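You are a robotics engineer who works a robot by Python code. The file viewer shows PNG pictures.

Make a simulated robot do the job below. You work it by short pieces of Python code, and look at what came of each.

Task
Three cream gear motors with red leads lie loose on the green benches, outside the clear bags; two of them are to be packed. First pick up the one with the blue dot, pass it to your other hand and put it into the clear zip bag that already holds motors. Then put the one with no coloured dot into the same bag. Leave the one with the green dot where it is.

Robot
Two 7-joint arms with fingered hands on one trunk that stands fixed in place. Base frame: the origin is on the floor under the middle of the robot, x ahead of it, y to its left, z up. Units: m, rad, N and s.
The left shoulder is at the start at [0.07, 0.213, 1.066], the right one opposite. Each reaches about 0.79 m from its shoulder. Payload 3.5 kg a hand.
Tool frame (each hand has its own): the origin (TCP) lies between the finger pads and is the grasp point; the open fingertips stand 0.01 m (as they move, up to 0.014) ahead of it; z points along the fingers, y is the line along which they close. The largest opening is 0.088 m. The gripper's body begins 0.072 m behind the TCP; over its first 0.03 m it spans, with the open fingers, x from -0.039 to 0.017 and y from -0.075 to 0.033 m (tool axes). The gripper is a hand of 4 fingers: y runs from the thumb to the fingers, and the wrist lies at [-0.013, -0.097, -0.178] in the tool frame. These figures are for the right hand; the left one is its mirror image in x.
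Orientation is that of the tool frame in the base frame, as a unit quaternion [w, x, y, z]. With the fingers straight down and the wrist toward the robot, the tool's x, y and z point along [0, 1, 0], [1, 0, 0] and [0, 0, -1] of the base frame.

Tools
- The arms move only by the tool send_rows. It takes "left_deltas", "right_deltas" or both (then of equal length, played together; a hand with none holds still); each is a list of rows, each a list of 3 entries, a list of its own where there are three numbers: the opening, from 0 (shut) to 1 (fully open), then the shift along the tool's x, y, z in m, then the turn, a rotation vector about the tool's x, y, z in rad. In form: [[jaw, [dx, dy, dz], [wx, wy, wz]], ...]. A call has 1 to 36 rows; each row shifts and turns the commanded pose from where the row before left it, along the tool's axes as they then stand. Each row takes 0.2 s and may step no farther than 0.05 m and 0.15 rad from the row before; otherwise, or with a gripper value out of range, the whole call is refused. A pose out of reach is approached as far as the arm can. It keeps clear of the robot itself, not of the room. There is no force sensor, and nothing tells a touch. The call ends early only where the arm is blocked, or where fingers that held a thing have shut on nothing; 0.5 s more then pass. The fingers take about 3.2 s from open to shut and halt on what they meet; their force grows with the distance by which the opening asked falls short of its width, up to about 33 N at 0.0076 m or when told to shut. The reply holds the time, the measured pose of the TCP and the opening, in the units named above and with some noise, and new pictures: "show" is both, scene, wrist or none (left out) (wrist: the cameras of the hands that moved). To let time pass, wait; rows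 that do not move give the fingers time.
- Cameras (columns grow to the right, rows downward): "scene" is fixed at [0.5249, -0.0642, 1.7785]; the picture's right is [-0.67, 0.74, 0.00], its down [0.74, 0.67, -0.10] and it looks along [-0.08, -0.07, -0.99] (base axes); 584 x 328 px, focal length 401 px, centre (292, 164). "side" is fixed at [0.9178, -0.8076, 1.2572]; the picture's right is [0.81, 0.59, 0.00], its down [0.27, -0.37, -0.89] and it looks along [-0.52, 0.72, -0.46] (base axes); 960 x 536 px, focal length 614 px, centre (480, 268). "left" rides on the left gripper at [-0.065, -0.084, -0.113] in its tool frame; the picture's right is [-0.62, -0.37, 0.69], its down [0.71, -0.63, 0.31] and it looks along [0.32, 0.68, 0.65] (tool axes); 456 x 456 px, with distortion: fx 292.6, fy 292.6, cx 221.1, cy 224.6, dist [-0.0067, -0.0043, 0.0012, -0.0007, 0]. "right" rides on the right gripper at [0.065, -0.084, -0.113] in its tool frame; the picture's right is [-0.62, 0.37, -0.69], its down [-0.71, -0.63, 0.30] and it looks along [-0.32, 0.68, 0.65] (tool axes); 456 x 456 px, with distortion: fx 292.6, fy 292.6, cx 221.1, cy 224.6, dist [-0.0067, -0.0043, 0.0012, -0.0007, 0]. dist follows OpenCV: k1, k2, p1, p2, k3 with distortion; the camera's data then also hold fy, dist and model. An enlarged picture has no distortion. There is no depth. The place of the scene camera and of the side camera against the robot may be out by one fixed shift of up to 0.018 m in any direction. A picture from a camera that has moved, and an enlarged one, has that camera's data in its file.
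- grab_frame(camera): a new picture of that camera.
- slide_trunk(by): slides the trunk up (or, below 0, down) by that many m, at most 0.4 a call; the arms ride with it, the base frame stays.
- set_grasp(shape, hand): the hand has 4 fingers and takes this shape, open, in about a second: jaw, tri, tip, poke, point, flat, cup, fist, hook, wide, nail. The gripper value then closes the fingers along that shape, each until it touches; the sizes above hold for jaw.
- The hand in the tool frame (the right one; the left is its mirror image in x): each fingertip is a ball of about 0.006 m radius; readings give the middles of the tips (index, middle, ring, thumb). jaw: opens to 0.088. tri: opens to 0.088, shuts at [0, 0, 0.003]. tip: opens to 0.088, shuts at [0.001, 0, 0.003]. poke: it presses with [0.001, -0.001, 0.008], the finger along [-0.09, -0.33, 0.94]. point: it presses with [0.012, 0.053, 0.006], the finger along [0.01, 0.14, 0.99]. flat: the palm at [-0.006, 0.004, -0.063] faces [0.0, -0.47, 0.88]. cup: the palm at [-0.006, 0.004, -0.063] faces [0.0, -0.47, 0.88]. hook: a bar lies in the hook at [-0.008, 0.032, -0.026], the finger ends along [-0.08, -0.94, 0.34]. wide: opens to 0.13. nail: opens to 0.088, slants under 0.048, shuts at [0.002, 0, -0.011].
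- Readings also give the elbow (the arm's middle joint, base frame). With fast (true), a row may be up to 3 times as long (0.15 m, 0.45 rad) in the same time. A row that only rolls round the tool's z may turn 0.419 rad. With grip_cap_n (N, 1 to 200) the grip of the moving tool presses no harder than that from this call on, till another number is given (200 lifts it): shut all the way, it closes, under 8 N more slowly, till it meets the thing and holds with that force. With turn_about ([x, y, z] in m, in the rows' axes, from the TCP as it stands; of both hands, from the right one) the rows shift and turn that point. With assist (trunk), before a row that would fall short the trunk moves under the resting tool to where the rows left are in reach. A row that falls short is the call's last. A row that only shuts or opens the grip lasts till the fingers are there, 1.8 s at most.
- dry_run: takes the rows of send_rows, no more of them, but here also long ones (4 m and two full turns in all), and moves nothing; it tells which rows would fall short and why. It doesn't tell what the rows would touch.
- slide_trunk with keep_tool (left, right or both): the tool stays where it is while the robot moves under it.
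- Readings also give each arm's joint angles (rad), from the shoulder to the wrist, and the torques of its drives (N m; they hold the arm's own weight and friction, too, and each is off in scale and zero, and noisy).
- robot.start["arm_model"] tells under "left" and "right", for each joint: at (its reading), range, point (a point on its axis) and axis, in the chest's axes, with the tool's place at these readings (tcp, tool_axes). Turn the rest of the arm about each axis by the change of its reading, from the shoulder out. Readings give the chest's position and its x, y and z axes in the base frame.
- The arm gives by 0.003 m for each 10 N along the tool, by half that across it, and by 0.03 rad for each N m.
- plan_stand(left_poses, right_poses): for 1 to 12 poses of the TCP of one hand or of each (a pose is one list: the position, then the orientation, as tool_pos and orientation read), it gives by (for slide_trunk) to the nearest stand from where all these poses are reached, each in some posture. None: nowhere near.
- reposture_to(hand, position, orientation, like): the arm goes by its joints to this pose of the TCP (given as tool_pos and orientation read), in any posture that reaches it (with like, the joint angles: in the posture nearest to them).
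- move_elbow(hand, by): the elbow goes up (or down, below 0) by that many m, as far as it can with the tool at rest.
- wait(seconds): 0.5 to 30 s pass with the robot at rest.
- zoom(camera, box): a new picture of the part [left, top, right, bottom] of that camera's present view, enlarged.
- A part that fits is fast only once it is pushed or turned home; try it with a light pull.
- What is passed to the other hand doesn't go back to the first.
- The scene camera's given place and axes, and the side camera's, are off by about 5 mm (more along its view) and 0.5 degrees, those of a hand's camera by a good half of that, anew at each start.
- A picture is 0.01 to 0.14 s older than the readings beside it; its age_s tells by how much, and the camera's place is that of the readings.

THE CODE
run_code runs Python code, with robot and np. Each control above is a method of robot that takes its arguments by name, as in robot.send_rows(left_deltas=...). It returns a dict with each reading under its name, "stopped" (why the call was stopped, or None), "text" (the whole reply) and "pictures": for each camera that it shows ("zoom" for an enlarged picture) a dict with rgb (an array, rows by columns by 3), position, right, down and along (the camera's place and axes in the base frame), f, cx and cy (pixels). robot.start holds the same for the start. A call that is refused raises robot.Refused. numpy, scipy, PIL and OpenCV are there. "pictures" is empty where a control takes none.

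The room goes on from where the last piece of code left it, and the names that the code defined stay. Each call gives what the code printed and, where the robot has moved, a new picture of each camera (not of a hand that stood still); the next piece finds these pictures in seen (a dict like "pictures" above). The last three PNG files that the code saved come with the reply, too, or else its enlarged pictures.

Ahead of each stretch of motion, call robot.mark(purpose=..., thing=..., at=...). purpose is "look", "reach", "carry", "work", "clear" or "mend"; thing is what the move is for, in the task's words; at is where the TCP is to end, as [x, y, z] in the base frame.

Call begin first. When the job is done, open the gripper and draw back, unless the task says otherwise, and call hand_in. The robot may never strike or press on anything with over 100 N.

Request:
begin()

```text
The code runs in /workdir/runs/start0.
clock: 0.0
left_tool_pos: [0.5617, -0.0194, 1.0403]
left_orientation: [-0.001, 0.707, 0.707, 0.0]
left_opening: 0.0874
left_shape: jaw
left_fingertips: [[-0.0041, 0.0491, 0.0023], [0.0089, 0.0503, 0.0031], [0.0229, 0.0497, 0.0004], [0.0004, -0.0499, 0.001]]
left_joint angles: [2.512, -0.098, 0.876, 1.375, 0.902, -0.417, -0.058]
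left_joint torques: [8.73, 4.72, 1.35, -4.58, -0.03, 0.29, 0.29]
left_elbow: [0.2567, 0.1602, 1.2882]
right_tool_pos: [0.3789, -0.3362, 1.1065]
right_orientation: [-0.001, 0.707, 0.707, 0.0]
right_opening: 0.0875
right_shape: jaw
right_fingertips: [[0.0055, 0.0486, 0.0019], [-0.0092, 0.0505, 0.0026], [-0.0232, 0.0501, 0.0005], [0.0001, -0.0491, 0.0015]]
right_joint angles: [2.964, -0.347, -1.143, 2.096, -1.087, -0.531, -0.155]
right_joint torques: [6.05, -0.5, -2.34, -4.43, -0.19, 0.38, 0.0]
right_elbow: [0.1342, -0.1377, 1.3433]
trunk travel left (down, up): [-0.629, 0.211]
chest position: [0.0027, -0.0007, 1.0654]
chest axes: [[1.0, 0.0, -0.0025], [0.0, 1.0, 0.0008], [0.0025, -0.0008, 1.0]]
at 0 s; pictures: scene, right, left, side
```

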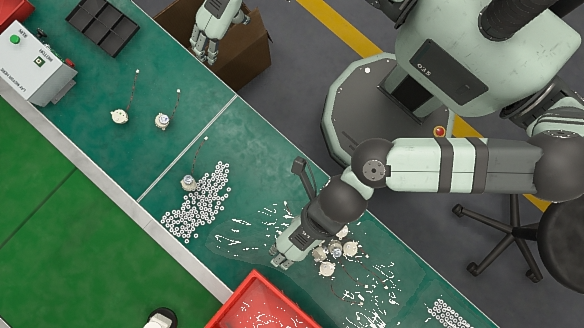

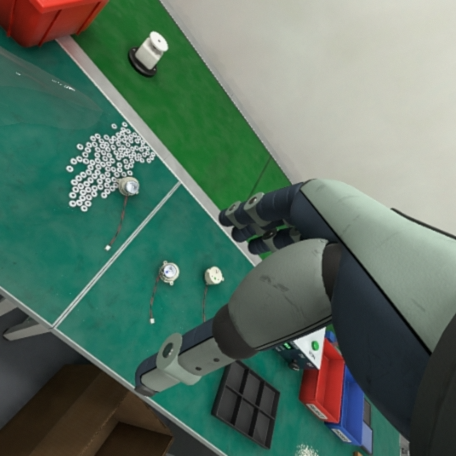

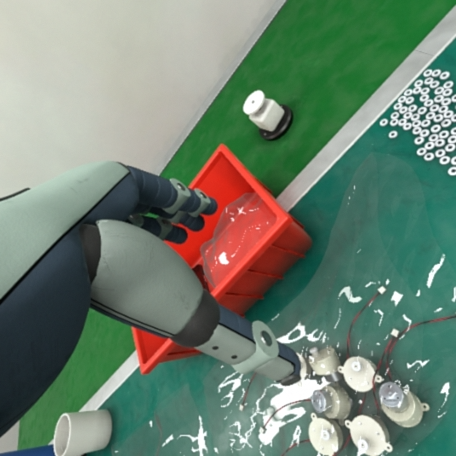

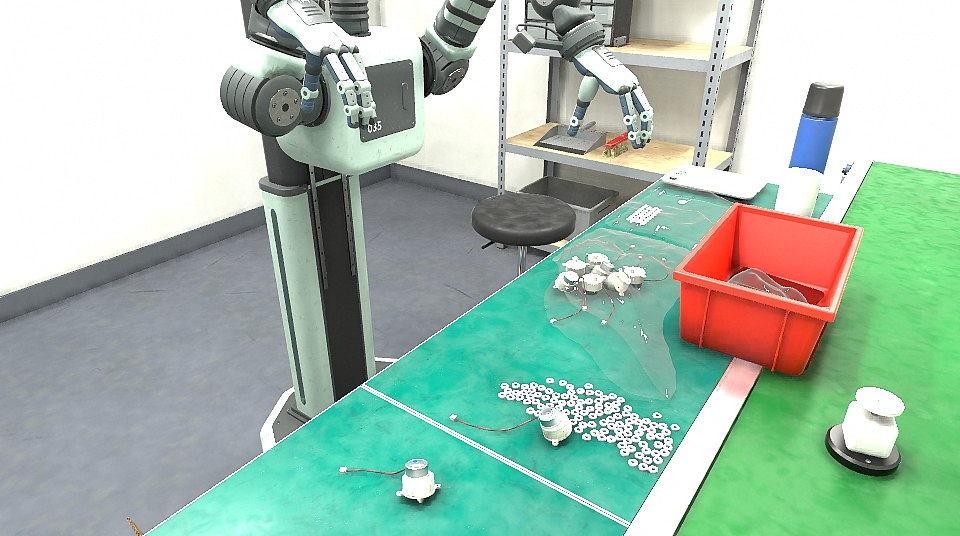

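```python
from PIL import Image
import cv2
print(robot.start.keys())
print(robot.start['arm_model'])
def sv(p,name): Image.fromarray(p['rgb']).save(name)
z=robot.zoom(camera='scene',box=[95,55,215,145]); print(z['text']); sv(z['pictures']['zoom'],'a.png')
z=robot.zoom(camera='scene',box=[150,120,270,250]); sv(z['pictures']['zoom'],'b.png')
z=robot.zoom(camera='side',box=[510,200,720,410]); sv(z['pictures']['zoom'],'c.png')
print({k:v for k,v in z['pictures']['zoom'].items() if k!='rgb'})
```

```text
dict_keys(['stopped', 'text', 'clock', 'left_tool_pos', 'left_orientation', 'left_opening', 'left_shape', 'left_fingertips', 'left_joint angles', 'left_joint torques', 'left_elbow', 'right_tool_pos', 'right_orientation', 'right_opening', 'right_shape', 'right_fingertips', 'right_joint angles', 'right_joint torques', 'right_elbow', 'trunk travel left (down, up)', 'chest position', 'chest axes', 'pictures', 'arm_model'])
{'left': {'at': [2.51135, -0.09826, 0.87546, 1.37567, 0.90164, -0.41748, -0.05672], 'range': [[-1.15192, 2.96706], [-0.40143, 2.56563], [-2.56563, 2.56563], [0.03491, 2.51327], [-1.46608, 1.46608], [-2.00713, 2.00713], [-3.00197, 3.00197]], 'point': [[0.0673, 0.1462, 0.0002], [0.0673, 0.2137, 0.0002], [0.1191, 0.2051, 0.0715], [0.2535, 0.1629, 0.2252], [0.3957, -0.006, 0.1902], [0.4589, -0.0043, 0.1553], [0.4922, -0.0044, 0.1115]], 'axis': [[0.0, -1.0, 0.0008], [-0.8094, 0.0005, 0.5873], [-0.5845, 0.0975, -0.8055], [0.6584, 0.6373, -0.4006], [0.4815, 0.0525, 0.8749], [0.0453, -0.9984, 0.035], [-0.6049, 0.0004, 0.7963]], 'slides': [False, False, False, False, False, False, False], 'tcp': [0.5565, -0.017, -0.0222], 'tool_axes': [[-0.0001, 1.0, -0.0006], [1.0, 0.0001, 0.0038], [0.0038, -0.0006, -1.0]]}, 'right': {'at': [2.96409, -0.34784, -1.14389, 2.09562, -1.08804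, -0.53023, -0.15603], 'range': [[-1.15192, 2.96706], [-0.40143, 2.56563], [-2.56563, 2.56563], [0.03491, 2.51327], [-1.46608, 1.46608], [-2.00713, 2.00713], [-3.00197, 3.00197]], 'point': [[0.0673, -0.1446, 0.0004], [0.0673, -0.212, 0.0005], [0.0818, -0.1818, 0.0824], [0.129, -0.136, 0.2804], [0.2101, -0.3418, 0.2491], [0.2766, -0.3475, 0.2213], [0.3099, -0.3476, 0.1775]], 'axis': [[0.0, -1.0, 0.0008], [0.9847, -0.0001, -0.1741], [0.1637, 0.3416, 0.9255], [0.8718, 0.389, -0.2978], [-0.373, 0.133, -0.9183], [-0.1235, -0.988, -0.0929], [0.6048, -0.0007, -0.7964]], 'slides': [False, False, False, False, False, False, False], 'tcp': [0.3742, -0.3351, 0.0438], 'tool_axes': [[-0.0003, 1.0, -0.0011], [1.0, 0.0003, 0.0037], [0.0037, -0.0011, -1.0]]}}
3.64 times; it has an f, cx and cy of its own
{'position': array([ 0.9178, -0.8076,  1.2572]), 'right': array([0.808 , 0.5892, 0.    ]), 'down': array([ 0.2685, -0.3682, -0.8902]), 'along': array([-0.5245,  0.7193, -0.4556]), 'f': 1568.3, 'cx': 135.4, 'cy': 173.6, 'age_s': 0.024}
at 0 s; pictures: a.png, b.png, c.png
```

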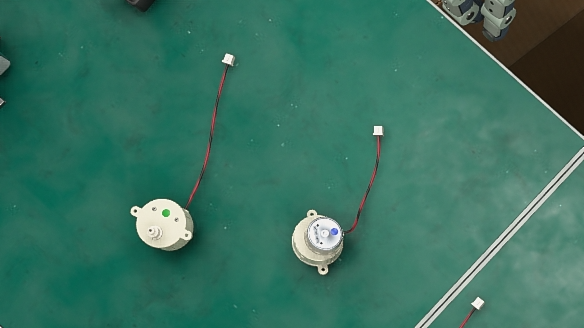

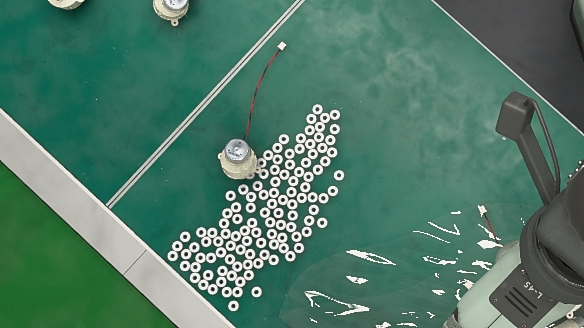

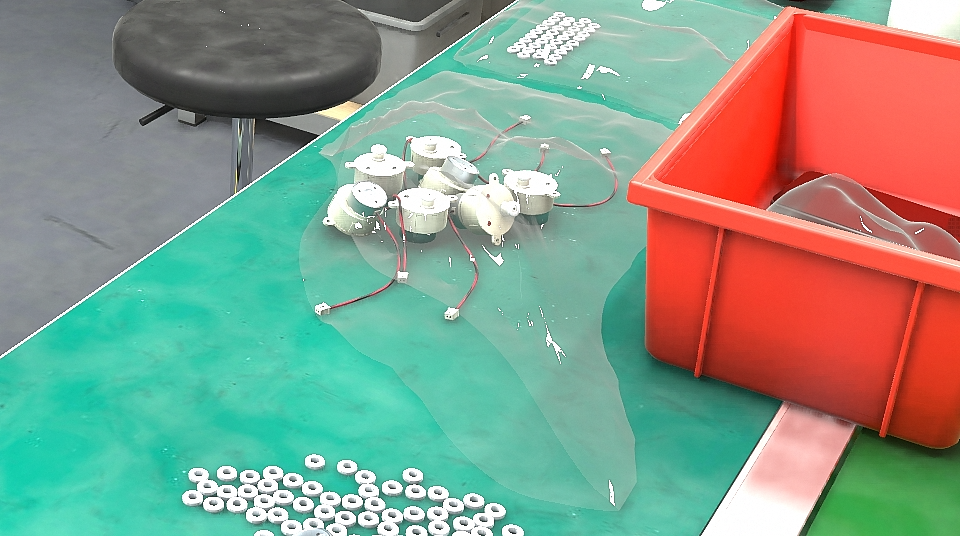

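```python
Z={}
def zm(cam,box,name):
    z=robot.zoom(camera=cam,box=box)['pictures']['zoom']; Z[name]=z; sv(z,name+'.png'); return z
zm('scene',[190,178,410,328],'sbag')
zm('left',[150,150,456,456],'lbag')
zm('right',[0,20,180,200],'rbag')
```

```text
at 0 s; pictures: sbag.png, lbag.png, rbag.png
```

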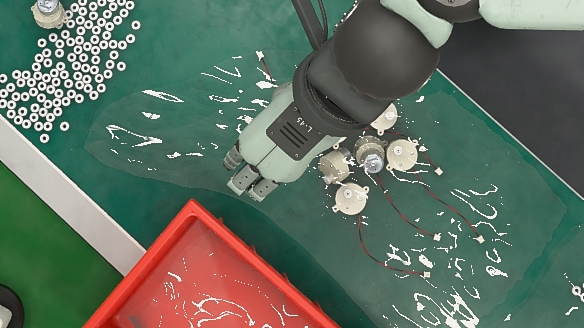

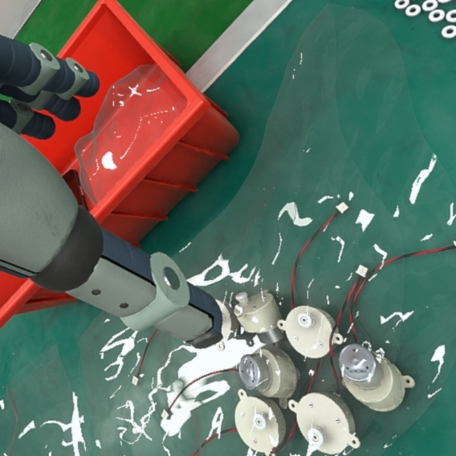

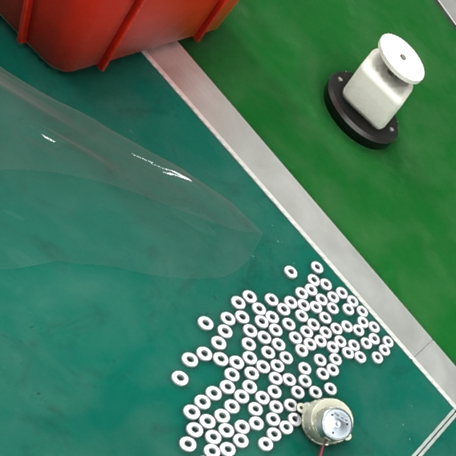

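```python
def avgzoom(cam,box,n=6):
    L=[robot.zoom(camera=cam,box=box)['pictures']['zoom'] for i in range(n)]
    z=dict(L[-1]); z['rgbf']=np.mean([l['rgb'].astype(float) for l in L],0); z['rgb']=z['rgbf'].round().astype(np.uint8); return z
def enh(z,ch=0,lo=None,hi=None,s=1):
    a=z.get('rgbf',z['rgb'].astype(float))[...,ch]
    lo=np.percentile(a,2) if lo is None else lo; hi=np.percentile(a,75) if hi is None else hi
    a=np.clip((a-lo)/(hi-lo),0,1)*255
    if s!=1: a=cv2.resize(a,None,fx=s,fy=s,interpolation=cv2.INTER_CUBIC)
    return np.clip(a,0,255).astype(np.uint8)
Z['side1']=avgzoom('side',[500,220,720,410]); Image.fromarray(enh(Z['side1'],0,0,160)).save('a.png')
Z['right1']=avgzoom('right',[0,20,150,170]); Image.fromarray(enh(Z['right1'],0,10,90,2)).save('b.png')
Z['left1']=avgzoom('left',[156,130,456,456]); Image.fromarray(enh(Z['left1'],0,10,100,2)).save('c.png')
```

```text
at 0 s; pictures: a.png, b.png, c.png
```

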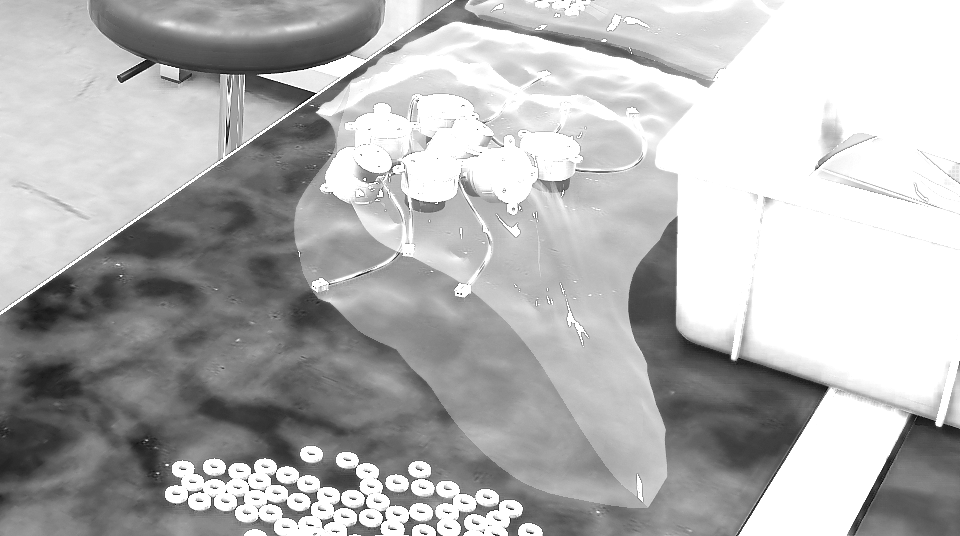

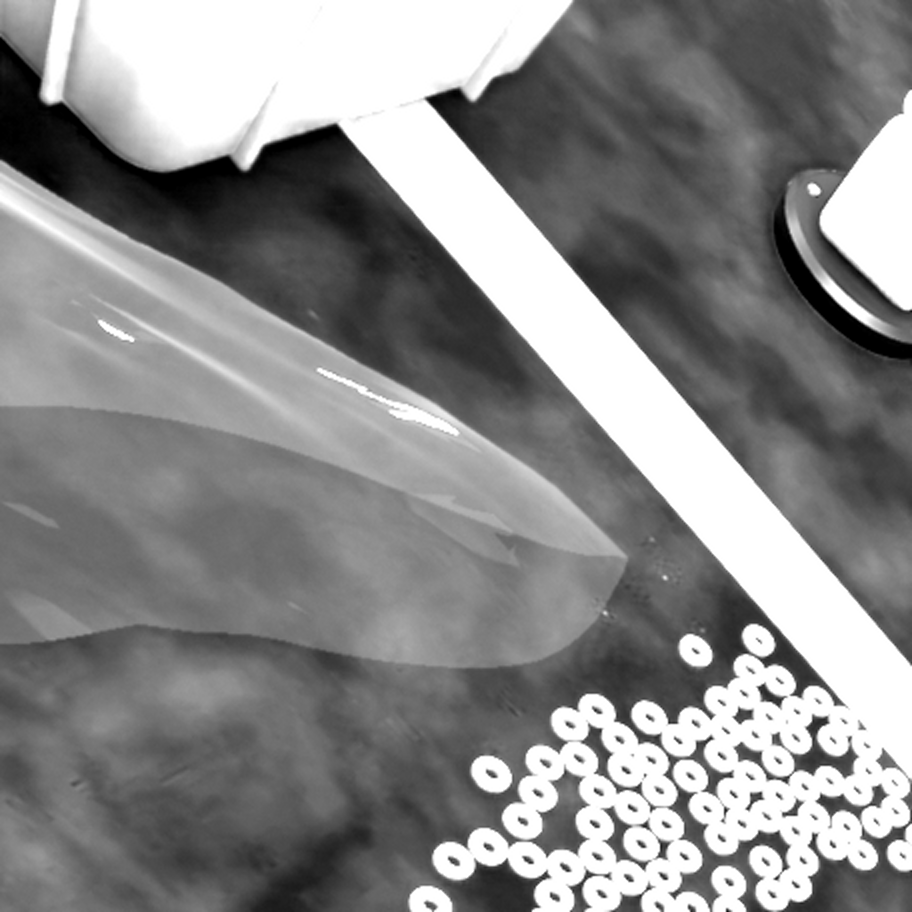

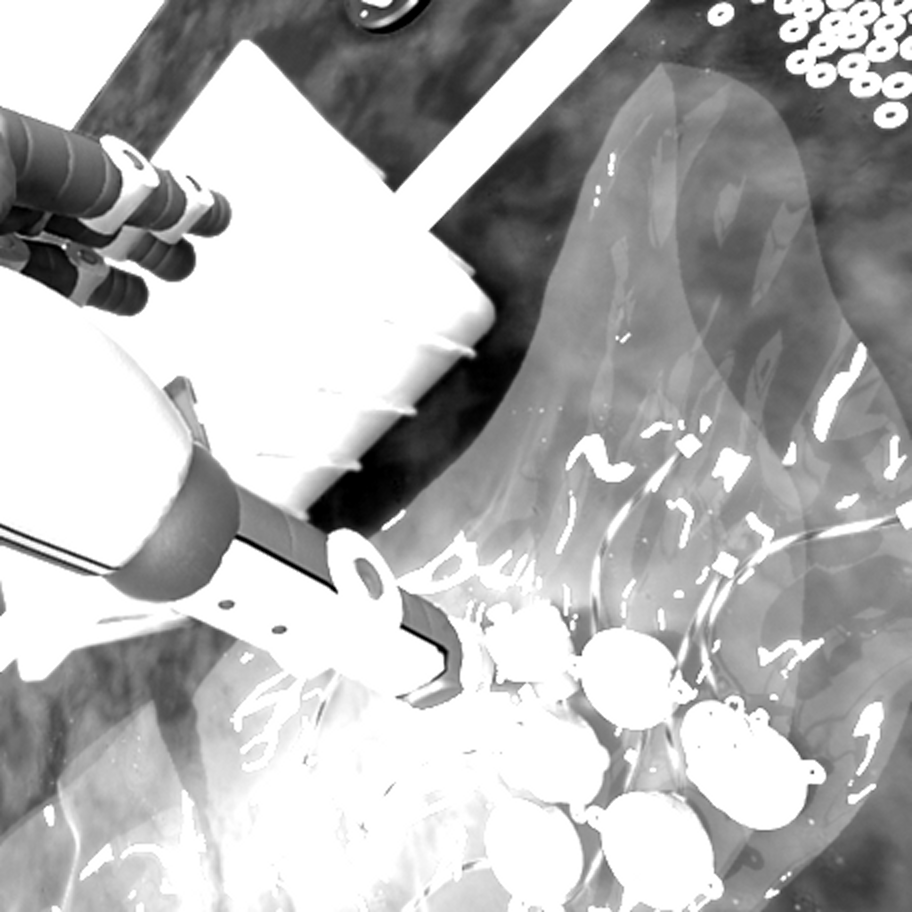

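```python
from scipy.spatial.transform import Rotation as Rot
def ray(c,u,v):
    fy=c.get('fy',c['f'])
    x,y=(u-c['cx'])/c['f'],(v-c['cy'])/fy
    if c.get('dist') is not None:
        K=np.array([[c['f'],0,c['cx']],[0,fy,c['cy']],[0,0,1]])
        x,y=cv2.undistortPoints(np.array([[[u,v]]],float),K,np.array(c['dist'],float))[0,0]
    d=np.array(c['right'])*x+np.array(c['down'])*y+np.array(c['along'])
    return np.array(c['position'],float),d/np.linalg.norm(d)
def onz(c,u,v,z):
    o,d=ray(c,u,v); return o+d*(z-o[2])/d[2]
def tri(*obs):
    A=np.zeros((3,3));b=np.zeros(3);R=[ray(*o) for o in obs]
    for o,d in R:
        M=np.eye(3)-np.outer(d,d);A+=M;b+=M@o
    p=np.linalg.solve(A,b)
    return p,[round(float(np.linalg.norm(np.cross(p-o,d))),4) for o,d in R]
def proj(c,P):
    P=np.asarray(P,float)-np.array(c['position'])
    x=P@np.array(c['right']);y=P@np.array(c['down']);z=P@np.array(c['along'])
    x=x/z;y=y/z
    if c.get('dist') is not None:
        k1,k2,p1,p2,k3=c['dist'];r2=x*x+y*y;k=1+k1*r2+k2*r2**2
        x,y=x*k+2*p1*x*y+p2*(r2+2*x*x),y*k+p1*(r2+2*y*y)+2*p2*x*y
    return np.stack([x*c['f']+c['cx'],y*c.get('fy',c['f'])+c['cy']],-1)
Z['s_mot']=avgzoom('side',[330,380,610,530],3); sv(Z['s_mot'],'a.png')
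Z['r_mot']=avgzoom('right',[85,165,245,335],3); Image.fromarray(cv2.resize(Z['r_mot']['rgb'],None,fx=2,fy=2,interpolation=cv2.INTER_CUBIC)).save('b.png')
Z['sc_mot']=avgzoom('scene',[60,60,300,200],3); Image.fromarray(cv2.resize(Z['sc_mot']['rgb'],None,fx=2,fy=2,interpolation=cv2.INTER_CUBIC)).save('c.png')
for k in ['s_mot','r_mot','sc_mot']: print({a:b for a,b in Z[k].items() if not a.startswith('rgb')})
```

```text
{'position': array([ 0.9178, -0.8076,  1.2572]), 'right': array([0.808 , 0.5892, 0.    ]), 'down': array([ 0.2685, -0.3682, -0.8902]), 'along': array([-0.5245,  0.7193, -0.4556]), 'f': 2106.7, 'cx': 514.3, 'cy': -373.1, 'age_s': 0.024}
{'position': array([ 0.2964, -0.271 ,  1.2191]), 'right': array([ 0.3692, -0.622 ,  0.6905]), 'down': array([-0.6323, -0.7127, -0.3039]), 'along': array([ 0.6811, -0.3244, -0.6564]), 'f': 783.5, 'cx': 378.4, 'cy': 160.1, 'age_s': 0.026}
{'position': array([ 0.5249, -0.0642,  1.7785]), 'right': array([-0.6704,  0.742 ,  0.    ]), 'down': array([ 0.7379,  0.6668, -0.1041]), 'along': array([-0.0773, -0.0698, -0.9946]), 'f': 938.8, 'cx': 554.4, 'cy': 243.7, 'age_s': 0.028}
at 0 s; pictures: a.png, b.png, c.png
```

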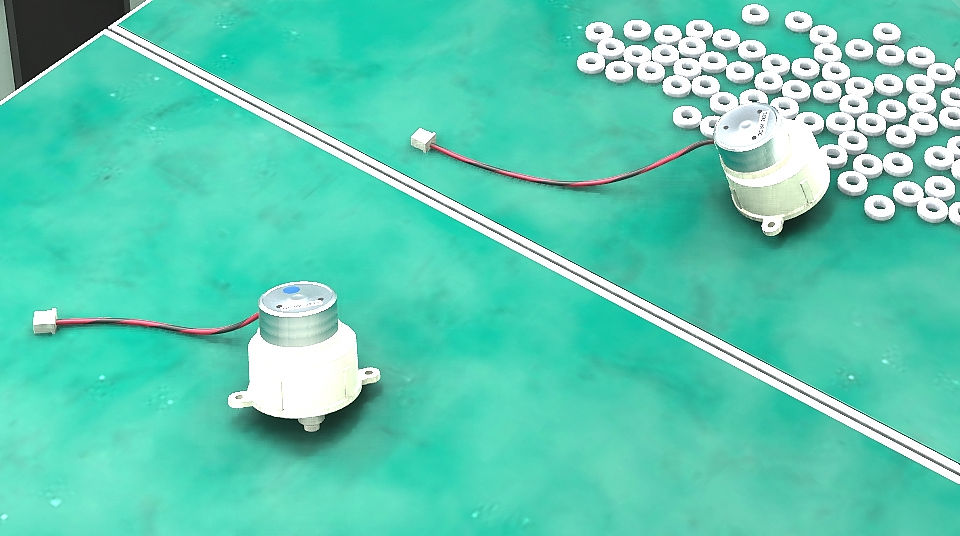

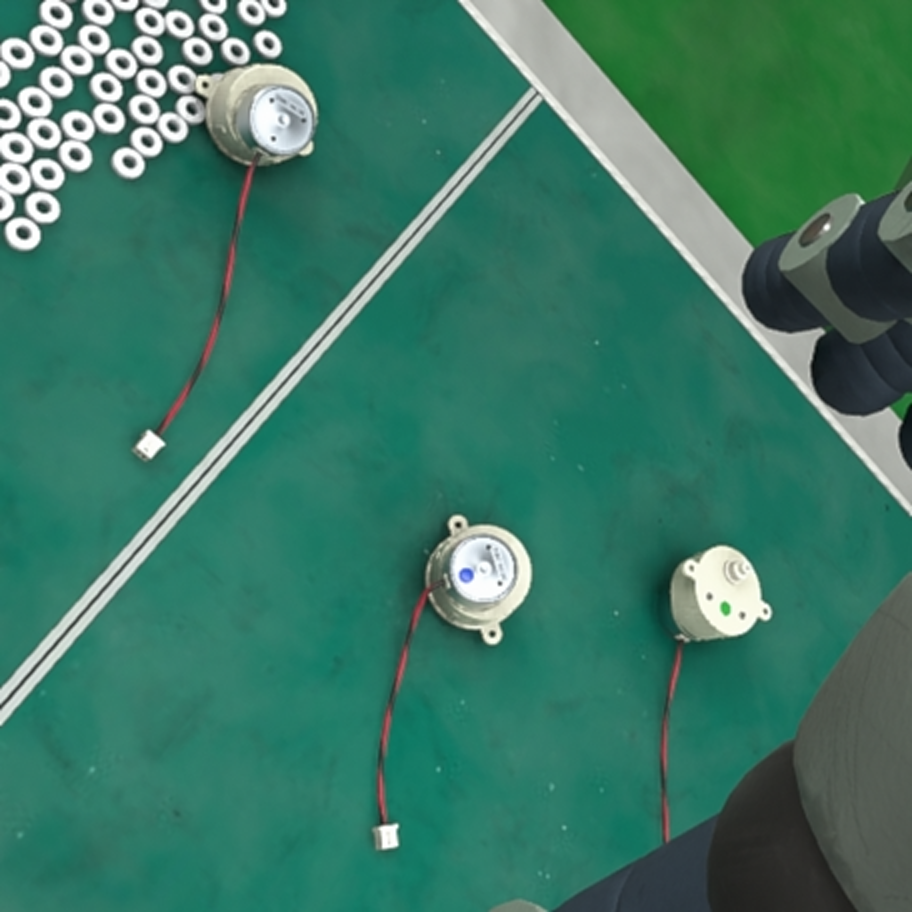

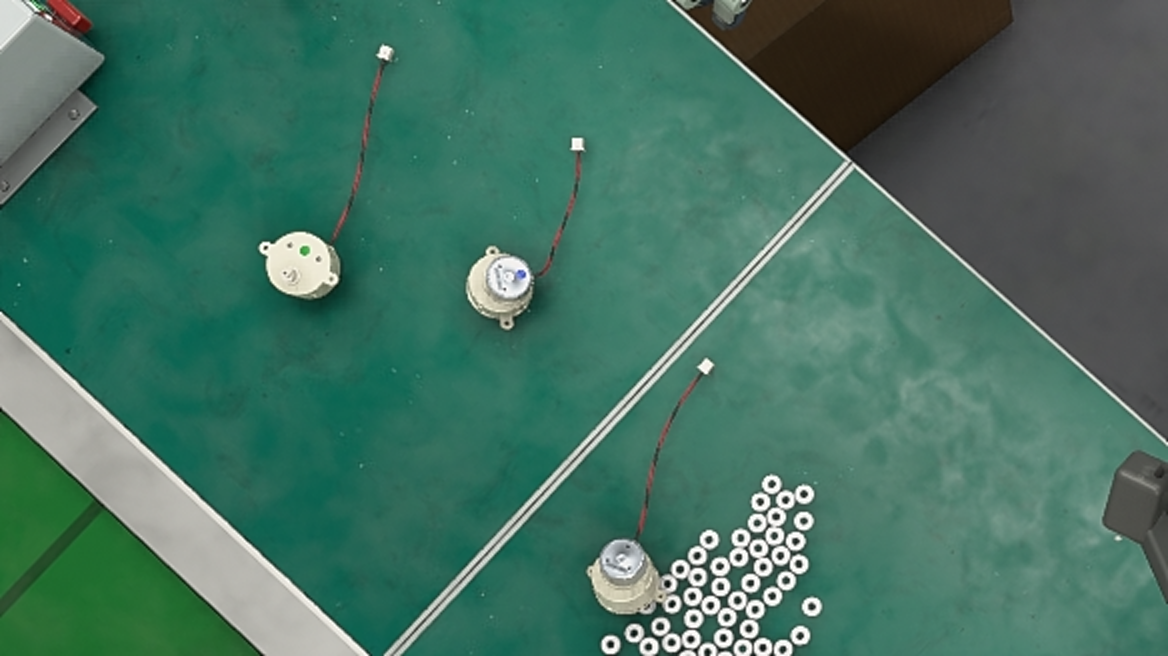

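```python
S,Rr,C=Z['s_mot'],Z['r_mot'],Z['sc_mot']
pts={'bdot':((291.5,290),(466,575),(521,274)),'bcon':((45,321),(386,837),(577,144)),'pcon':((423,140),(149,445),(706,367)),
'ptop':((746,124),(283,120),(621,558)),'btop':((298,296),(484,569),(509,275)),'bear1':((239,398),(491,636),(492,251)),'bear2':((370,373),(457,523),(507,324)),
'pear1':((772,224),(306,148),(593,572)),'w1':((591,62),(23,234),(771,484)),'w2':((687,115),(128,163),(709,539))}
for k,(a,b,c) in pts.items():
    b=np.array(b)/2;c=np.array(c)/2
    print(k,*[ (np.round(p,4),e) for p,e in (tri((S,*a),(Rr,*b),(C,*c)),tri((S,*a),(C,*c)),tri((Rr,*b),(C,*c)))])
Z['l_w']=avgzoom('left',[330,50,456,176],3); Image.fromarray(cv2.resize(Z['l_w']['rgb'],None,fx=2,fy=2,interpolation=cv2.INTER_CUBIC)).save('a.png')
Z['r_w']=avgzoom('right',[55,105,170,220],3); Image.fromarray(cv2.resize(Z['r_w']['rgb'],None,fx=2,fy=2,interpolation=cv2.INTER_CUBIC)).save('b.png')
Z['c_w']=avgzoom('scene',[140,155,260,250],3); Image.fromarray(cv2.resize(Z['c_w']['rgb'],None,fx=2,fy=2,interpolation=cv2.INTER_CUBIC)).save('c.png')
Z['s_w']=avgzoom('side',[490,365,690,480],3)
```

```text
bdot (array([ 0.5724, -0.4493,  0.7704]), [0.002, 0.0034, 0.0034]) (array([ 0.5737, -0.4514,  0.7736]), [0.0013, 0.0013]) (array([ 0.5752, -0.4513,  0.764 ]), [0.0028, 0.0028])
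bcon (array([ 0.4979, -0.4878,  0.7437]), [0.002, 0.0038, 0.0042]) (array([ 0.5002, -0.4897,  0.748 ]), [0.0013, 0.0013]) (array([ 0.5011, -0.4929,  0.7307]), [0.0028, 0.0028])
pcon (array([ 0.5423, -0.3455,  0.7438]), [0.002, 0.0045, 0.0042]) (array([ 0.5439, -0.3486,  0.7469]), [0.0012, 0.0012]) (array([ 0.5441, -0.3456,  0.7403]), [0.0041, 0.0041])
ptop (array([ 0.6483, -0.2997,  0.7734]), [0.0016, 0.0044, 0.0039]) (array([ 0.6493, -0.3031,  0.7759]), [0.0008, 0.0008]) (array([ 0.6492, -0.2993,  0.7731]), [0.0041, 0.0041])
btop (array([ 0.5773, -0.4524,  0.7733]), [0.0015, 0.0033, 0.0033]) (array([ 0.5786, -0.4545,  0.7765]), [0.0009, 0.0009]) (array([ 0.5798, -0.4544,  0.7674]), [0.0029, 0.0029])
bear1 (array([ 0.5746, -0.4782,  0.7499]), [0.0018, 0.0034, 0.0036]) (array([ 0.5762, -0.48  ,  0.7536]), [0.0012, 0.0012]) (array([ 0.5778, -0.4813,  0.7414]), [0.0027, 0.0027])
bear2 (array([ 0.5992, -0.4442,  0.7473]), [0.002, 0.0035, 0.0034]) (array([ 0.6003, -0.4464,  0.7504]), [0.0013, 0.0013]) (array([ 0.6019, -0.4457,  0.7417]), [0.0029, 0.0029])
pear1 (array([ 0.6674, -0.3127,  0.7479]), [0.0013, 0.0033, 0.0033]) (array([ 0.6683, -0.3152,  0.7503]), [0.0009, 0.0009]) (array([ 0.6688, -0.3127,  0.746 ]), [0.0032, 0.0032])
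w1 (array([ 0.566 , -0.2729,  0.744 ]), [0.0016, 0.0051, 0.0047]) (array([ 0.5677, -0.2768,  0.7469]), [0.0008, 0.0008]) (array([ 0.5667, -0.2724,  0.7438]), [0.0048, 0.0048])
w2 (array([ 0.6116, -0.2774,  0.7441]), [0.0014, 0.0049, 0.0044]) (array([ 0.613 , -0.2812,  0.7468]), [0.0007, 0.0007]) (array([ 0.6122, -0.277 ,  0.7443]), [0.0046, 0.0046])
at 0 s; pictures: a.png, b.png, c.png
```

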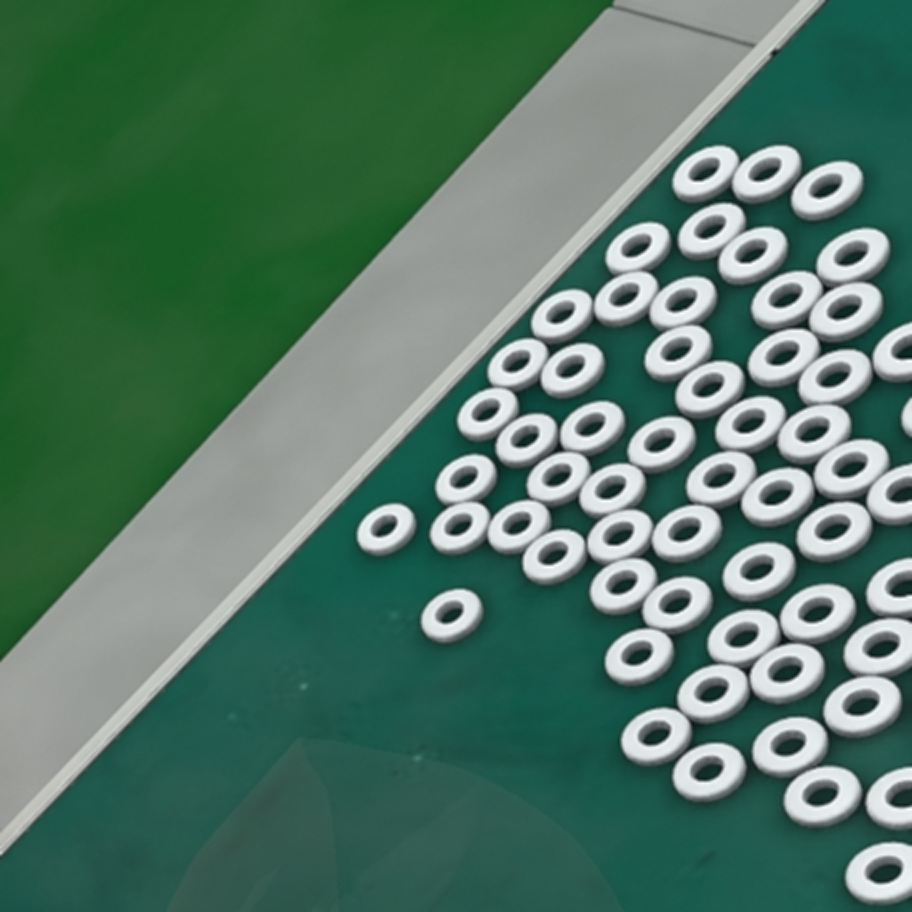

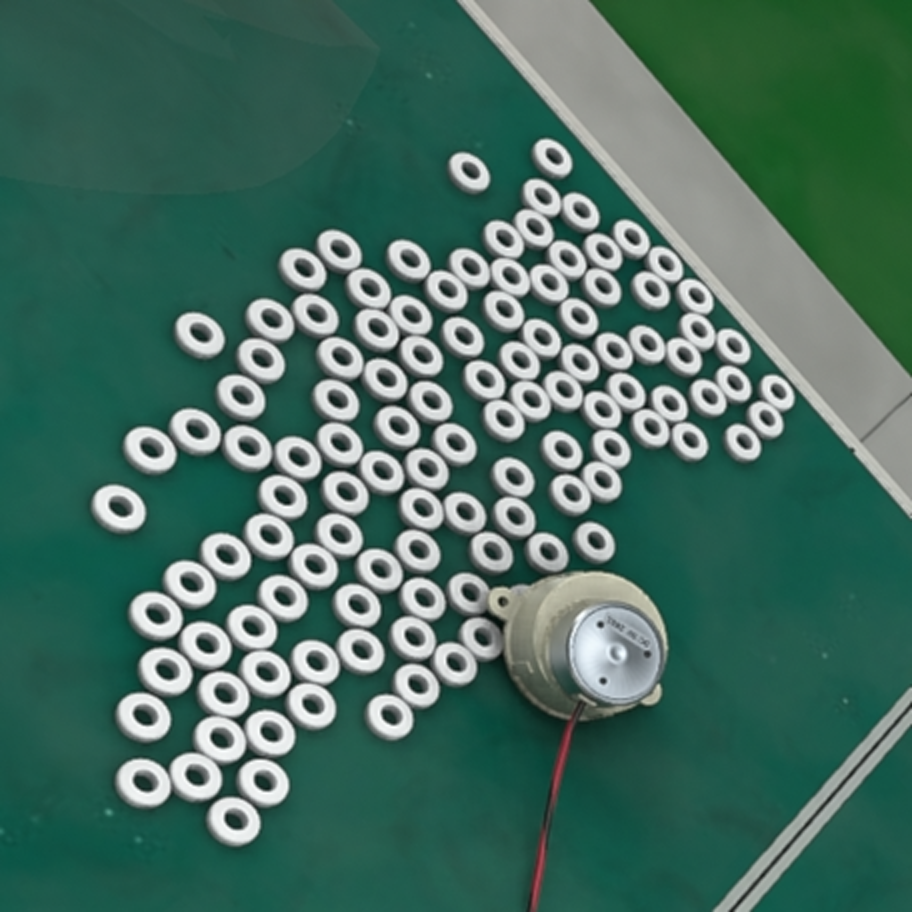

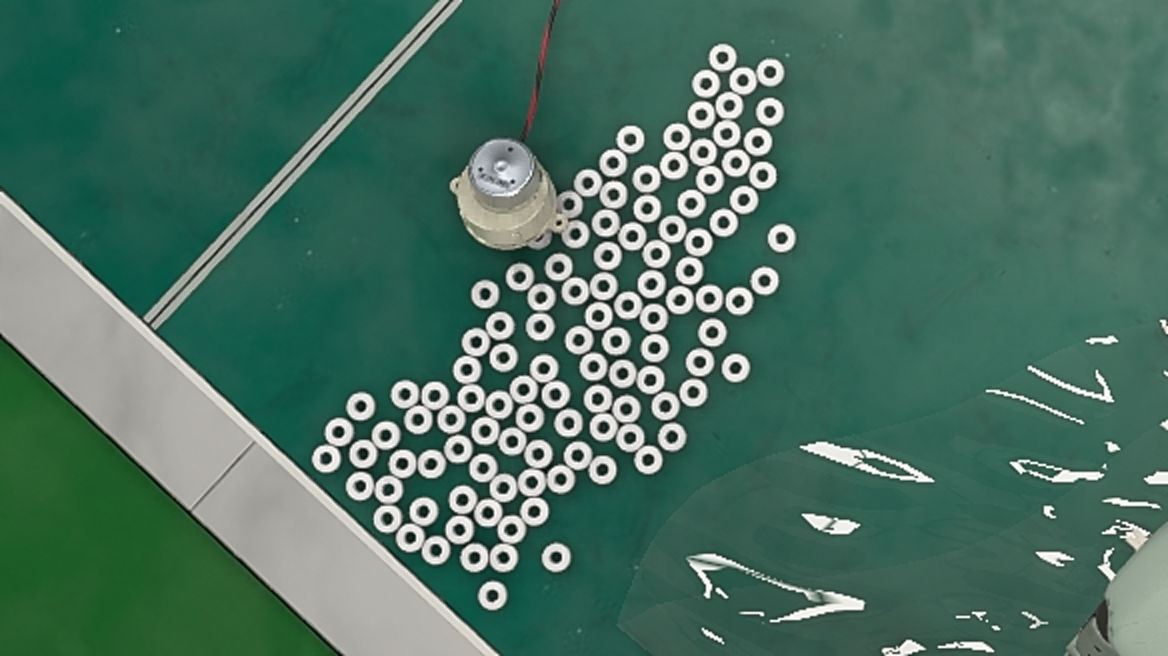

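```python
def Rq(q): return Rot.from_quat([q[1],q[2],q[3],q[0]]).as_matrix()
def qR(R):
    q=Rot.from_matrix(R).as_quat(); return [float(q[3]),float(q[0]),float(q[1]),float(q[2])]
st=robot.start
def tips(st,h): return np.array(st[h+'_tool_pos'])+np.array(st[h+'_fingertips'])@Rq(st[h+'_orientation']).T
def draw(z,P,name,s=1,r=0.006,col=(255,0,0)):
    im=cv2.resize(z['rgb'],None,fx=s,fy=s,interpolation=cv2.INTER_CUBIC).copy()
    for p in P:
        u=proj(z,p)*s; d=np.dot(p-z['position'],z['along'])
        cv2.circle(im,(int(round(u[0])),int(round(u[1]))),max(1,int(round(r*z['f']*s/d))),col,1)
    Image.fromarray(im).save(name)
Z['s_lh']=avgzoom('side',[500,0,700,160],2); draw(Z['s_lh'],tips(st,'left'),'a.png')
Z['s_rh']=avgzoom('side',[240,0,420,140],2); draw(Z['s_rh'],tips(st,'right'),'b.png')
sv(Z['s_w'],'c.png')
```

```text
at 0 s; pictures: a.png, b.png, c.png
```

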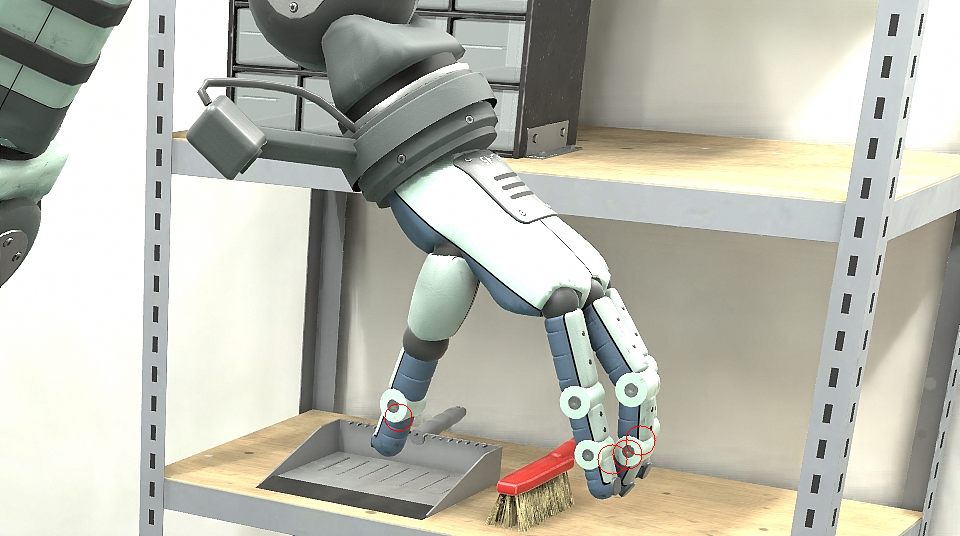

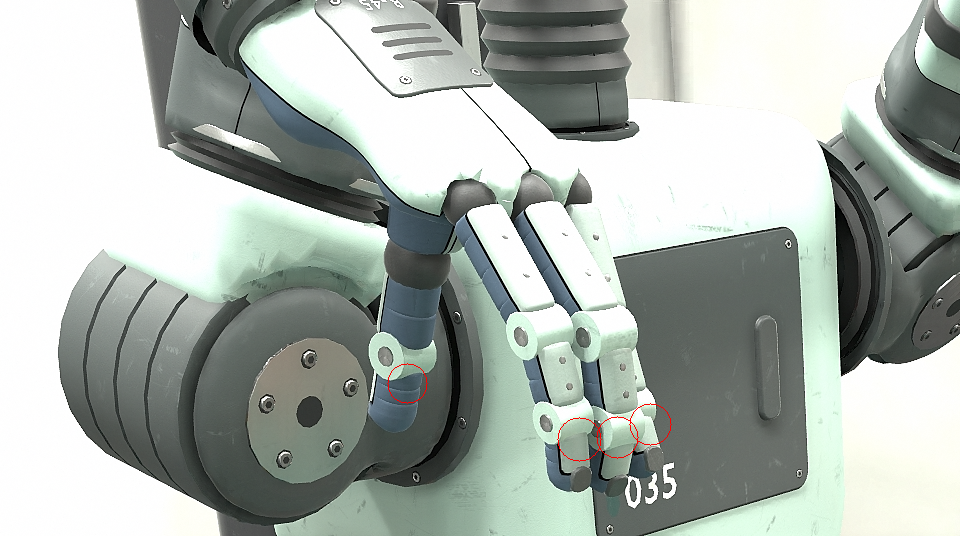

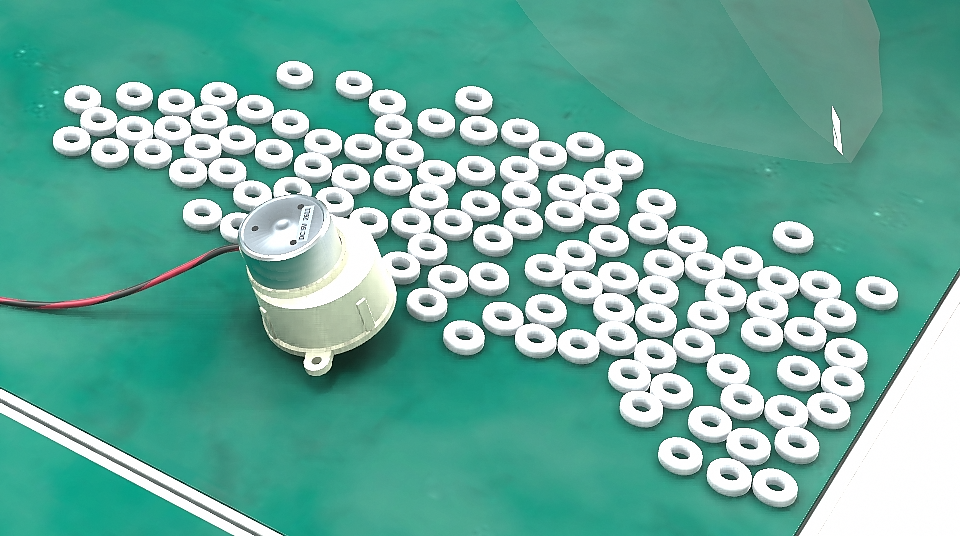

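```python
Z['c_lh']=avgzoom('scene',[255,205,375,300],3); draw(Z['c_lh'],tips(st,'left'),'a.png',2)
Z['c_rh']=avgzoom('scene',[160,5,280,80],3); draw(Z['c_rh'],tips(st,'right'),'b.png',2)
Z['l_m']=avgzoom('left',[280,280,456,456],3); draw(Z['l_m'],tips(st,'left'),'c.png',2)
```

```text
at 0 s; pictures: a.png, b.png, c.png
```

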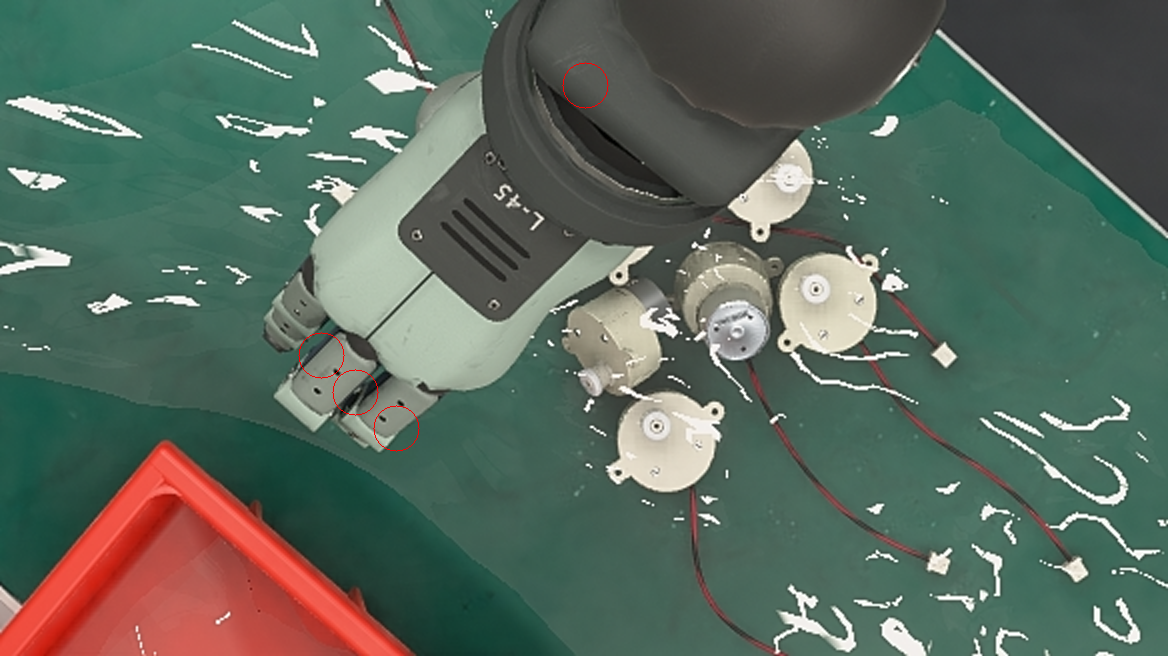

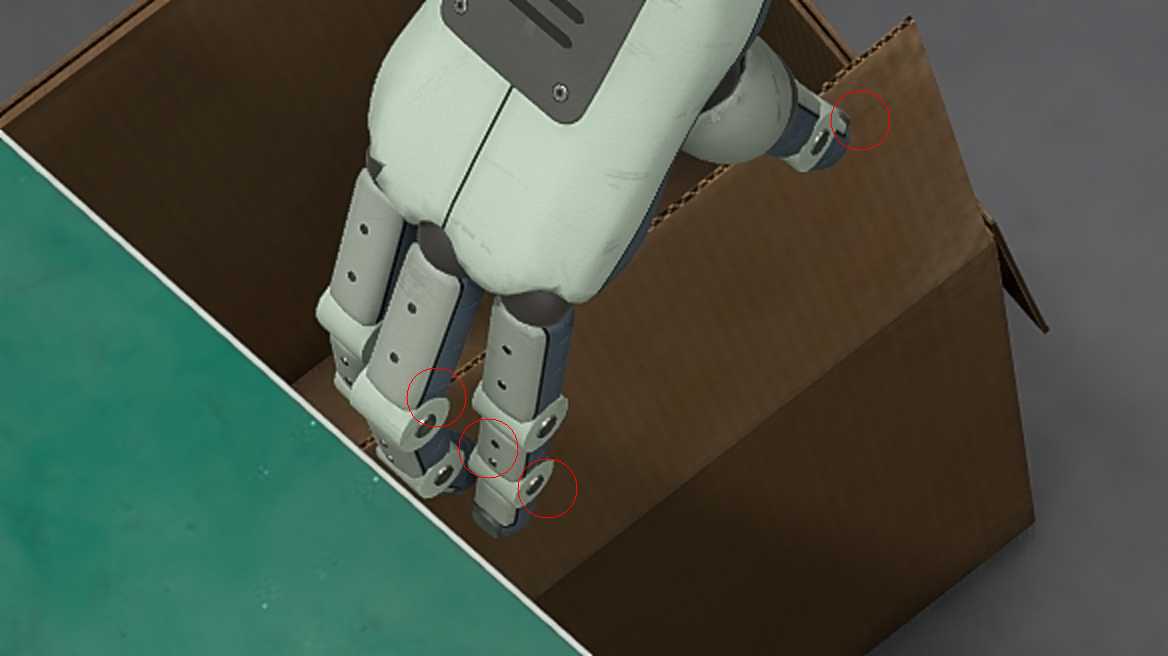

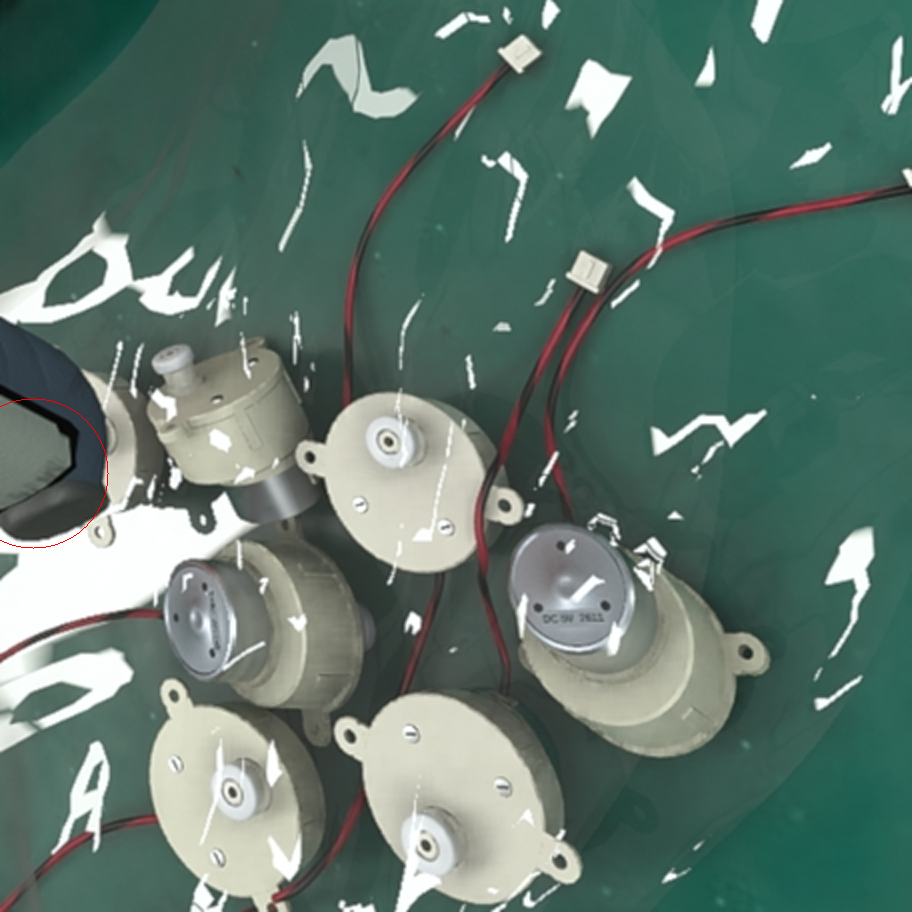

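```python
Z['s_m']=avgzoom('side',[520,235,700,335],4); draw(Z['s_m'],[],'a.png')
Z['l_f']=avgzoom('left',[120,70,330,400],2); draw(Z['l_f'],tips(st,'left'),'b.png',2)
Z['r_f']=avgzoom('right',[110,170,340,400],2); draw(Z['r_f'],tips(st,'right'),'c.png',2)
```

```text
at 0 s; pictures: a.png, b.png, c.png
```

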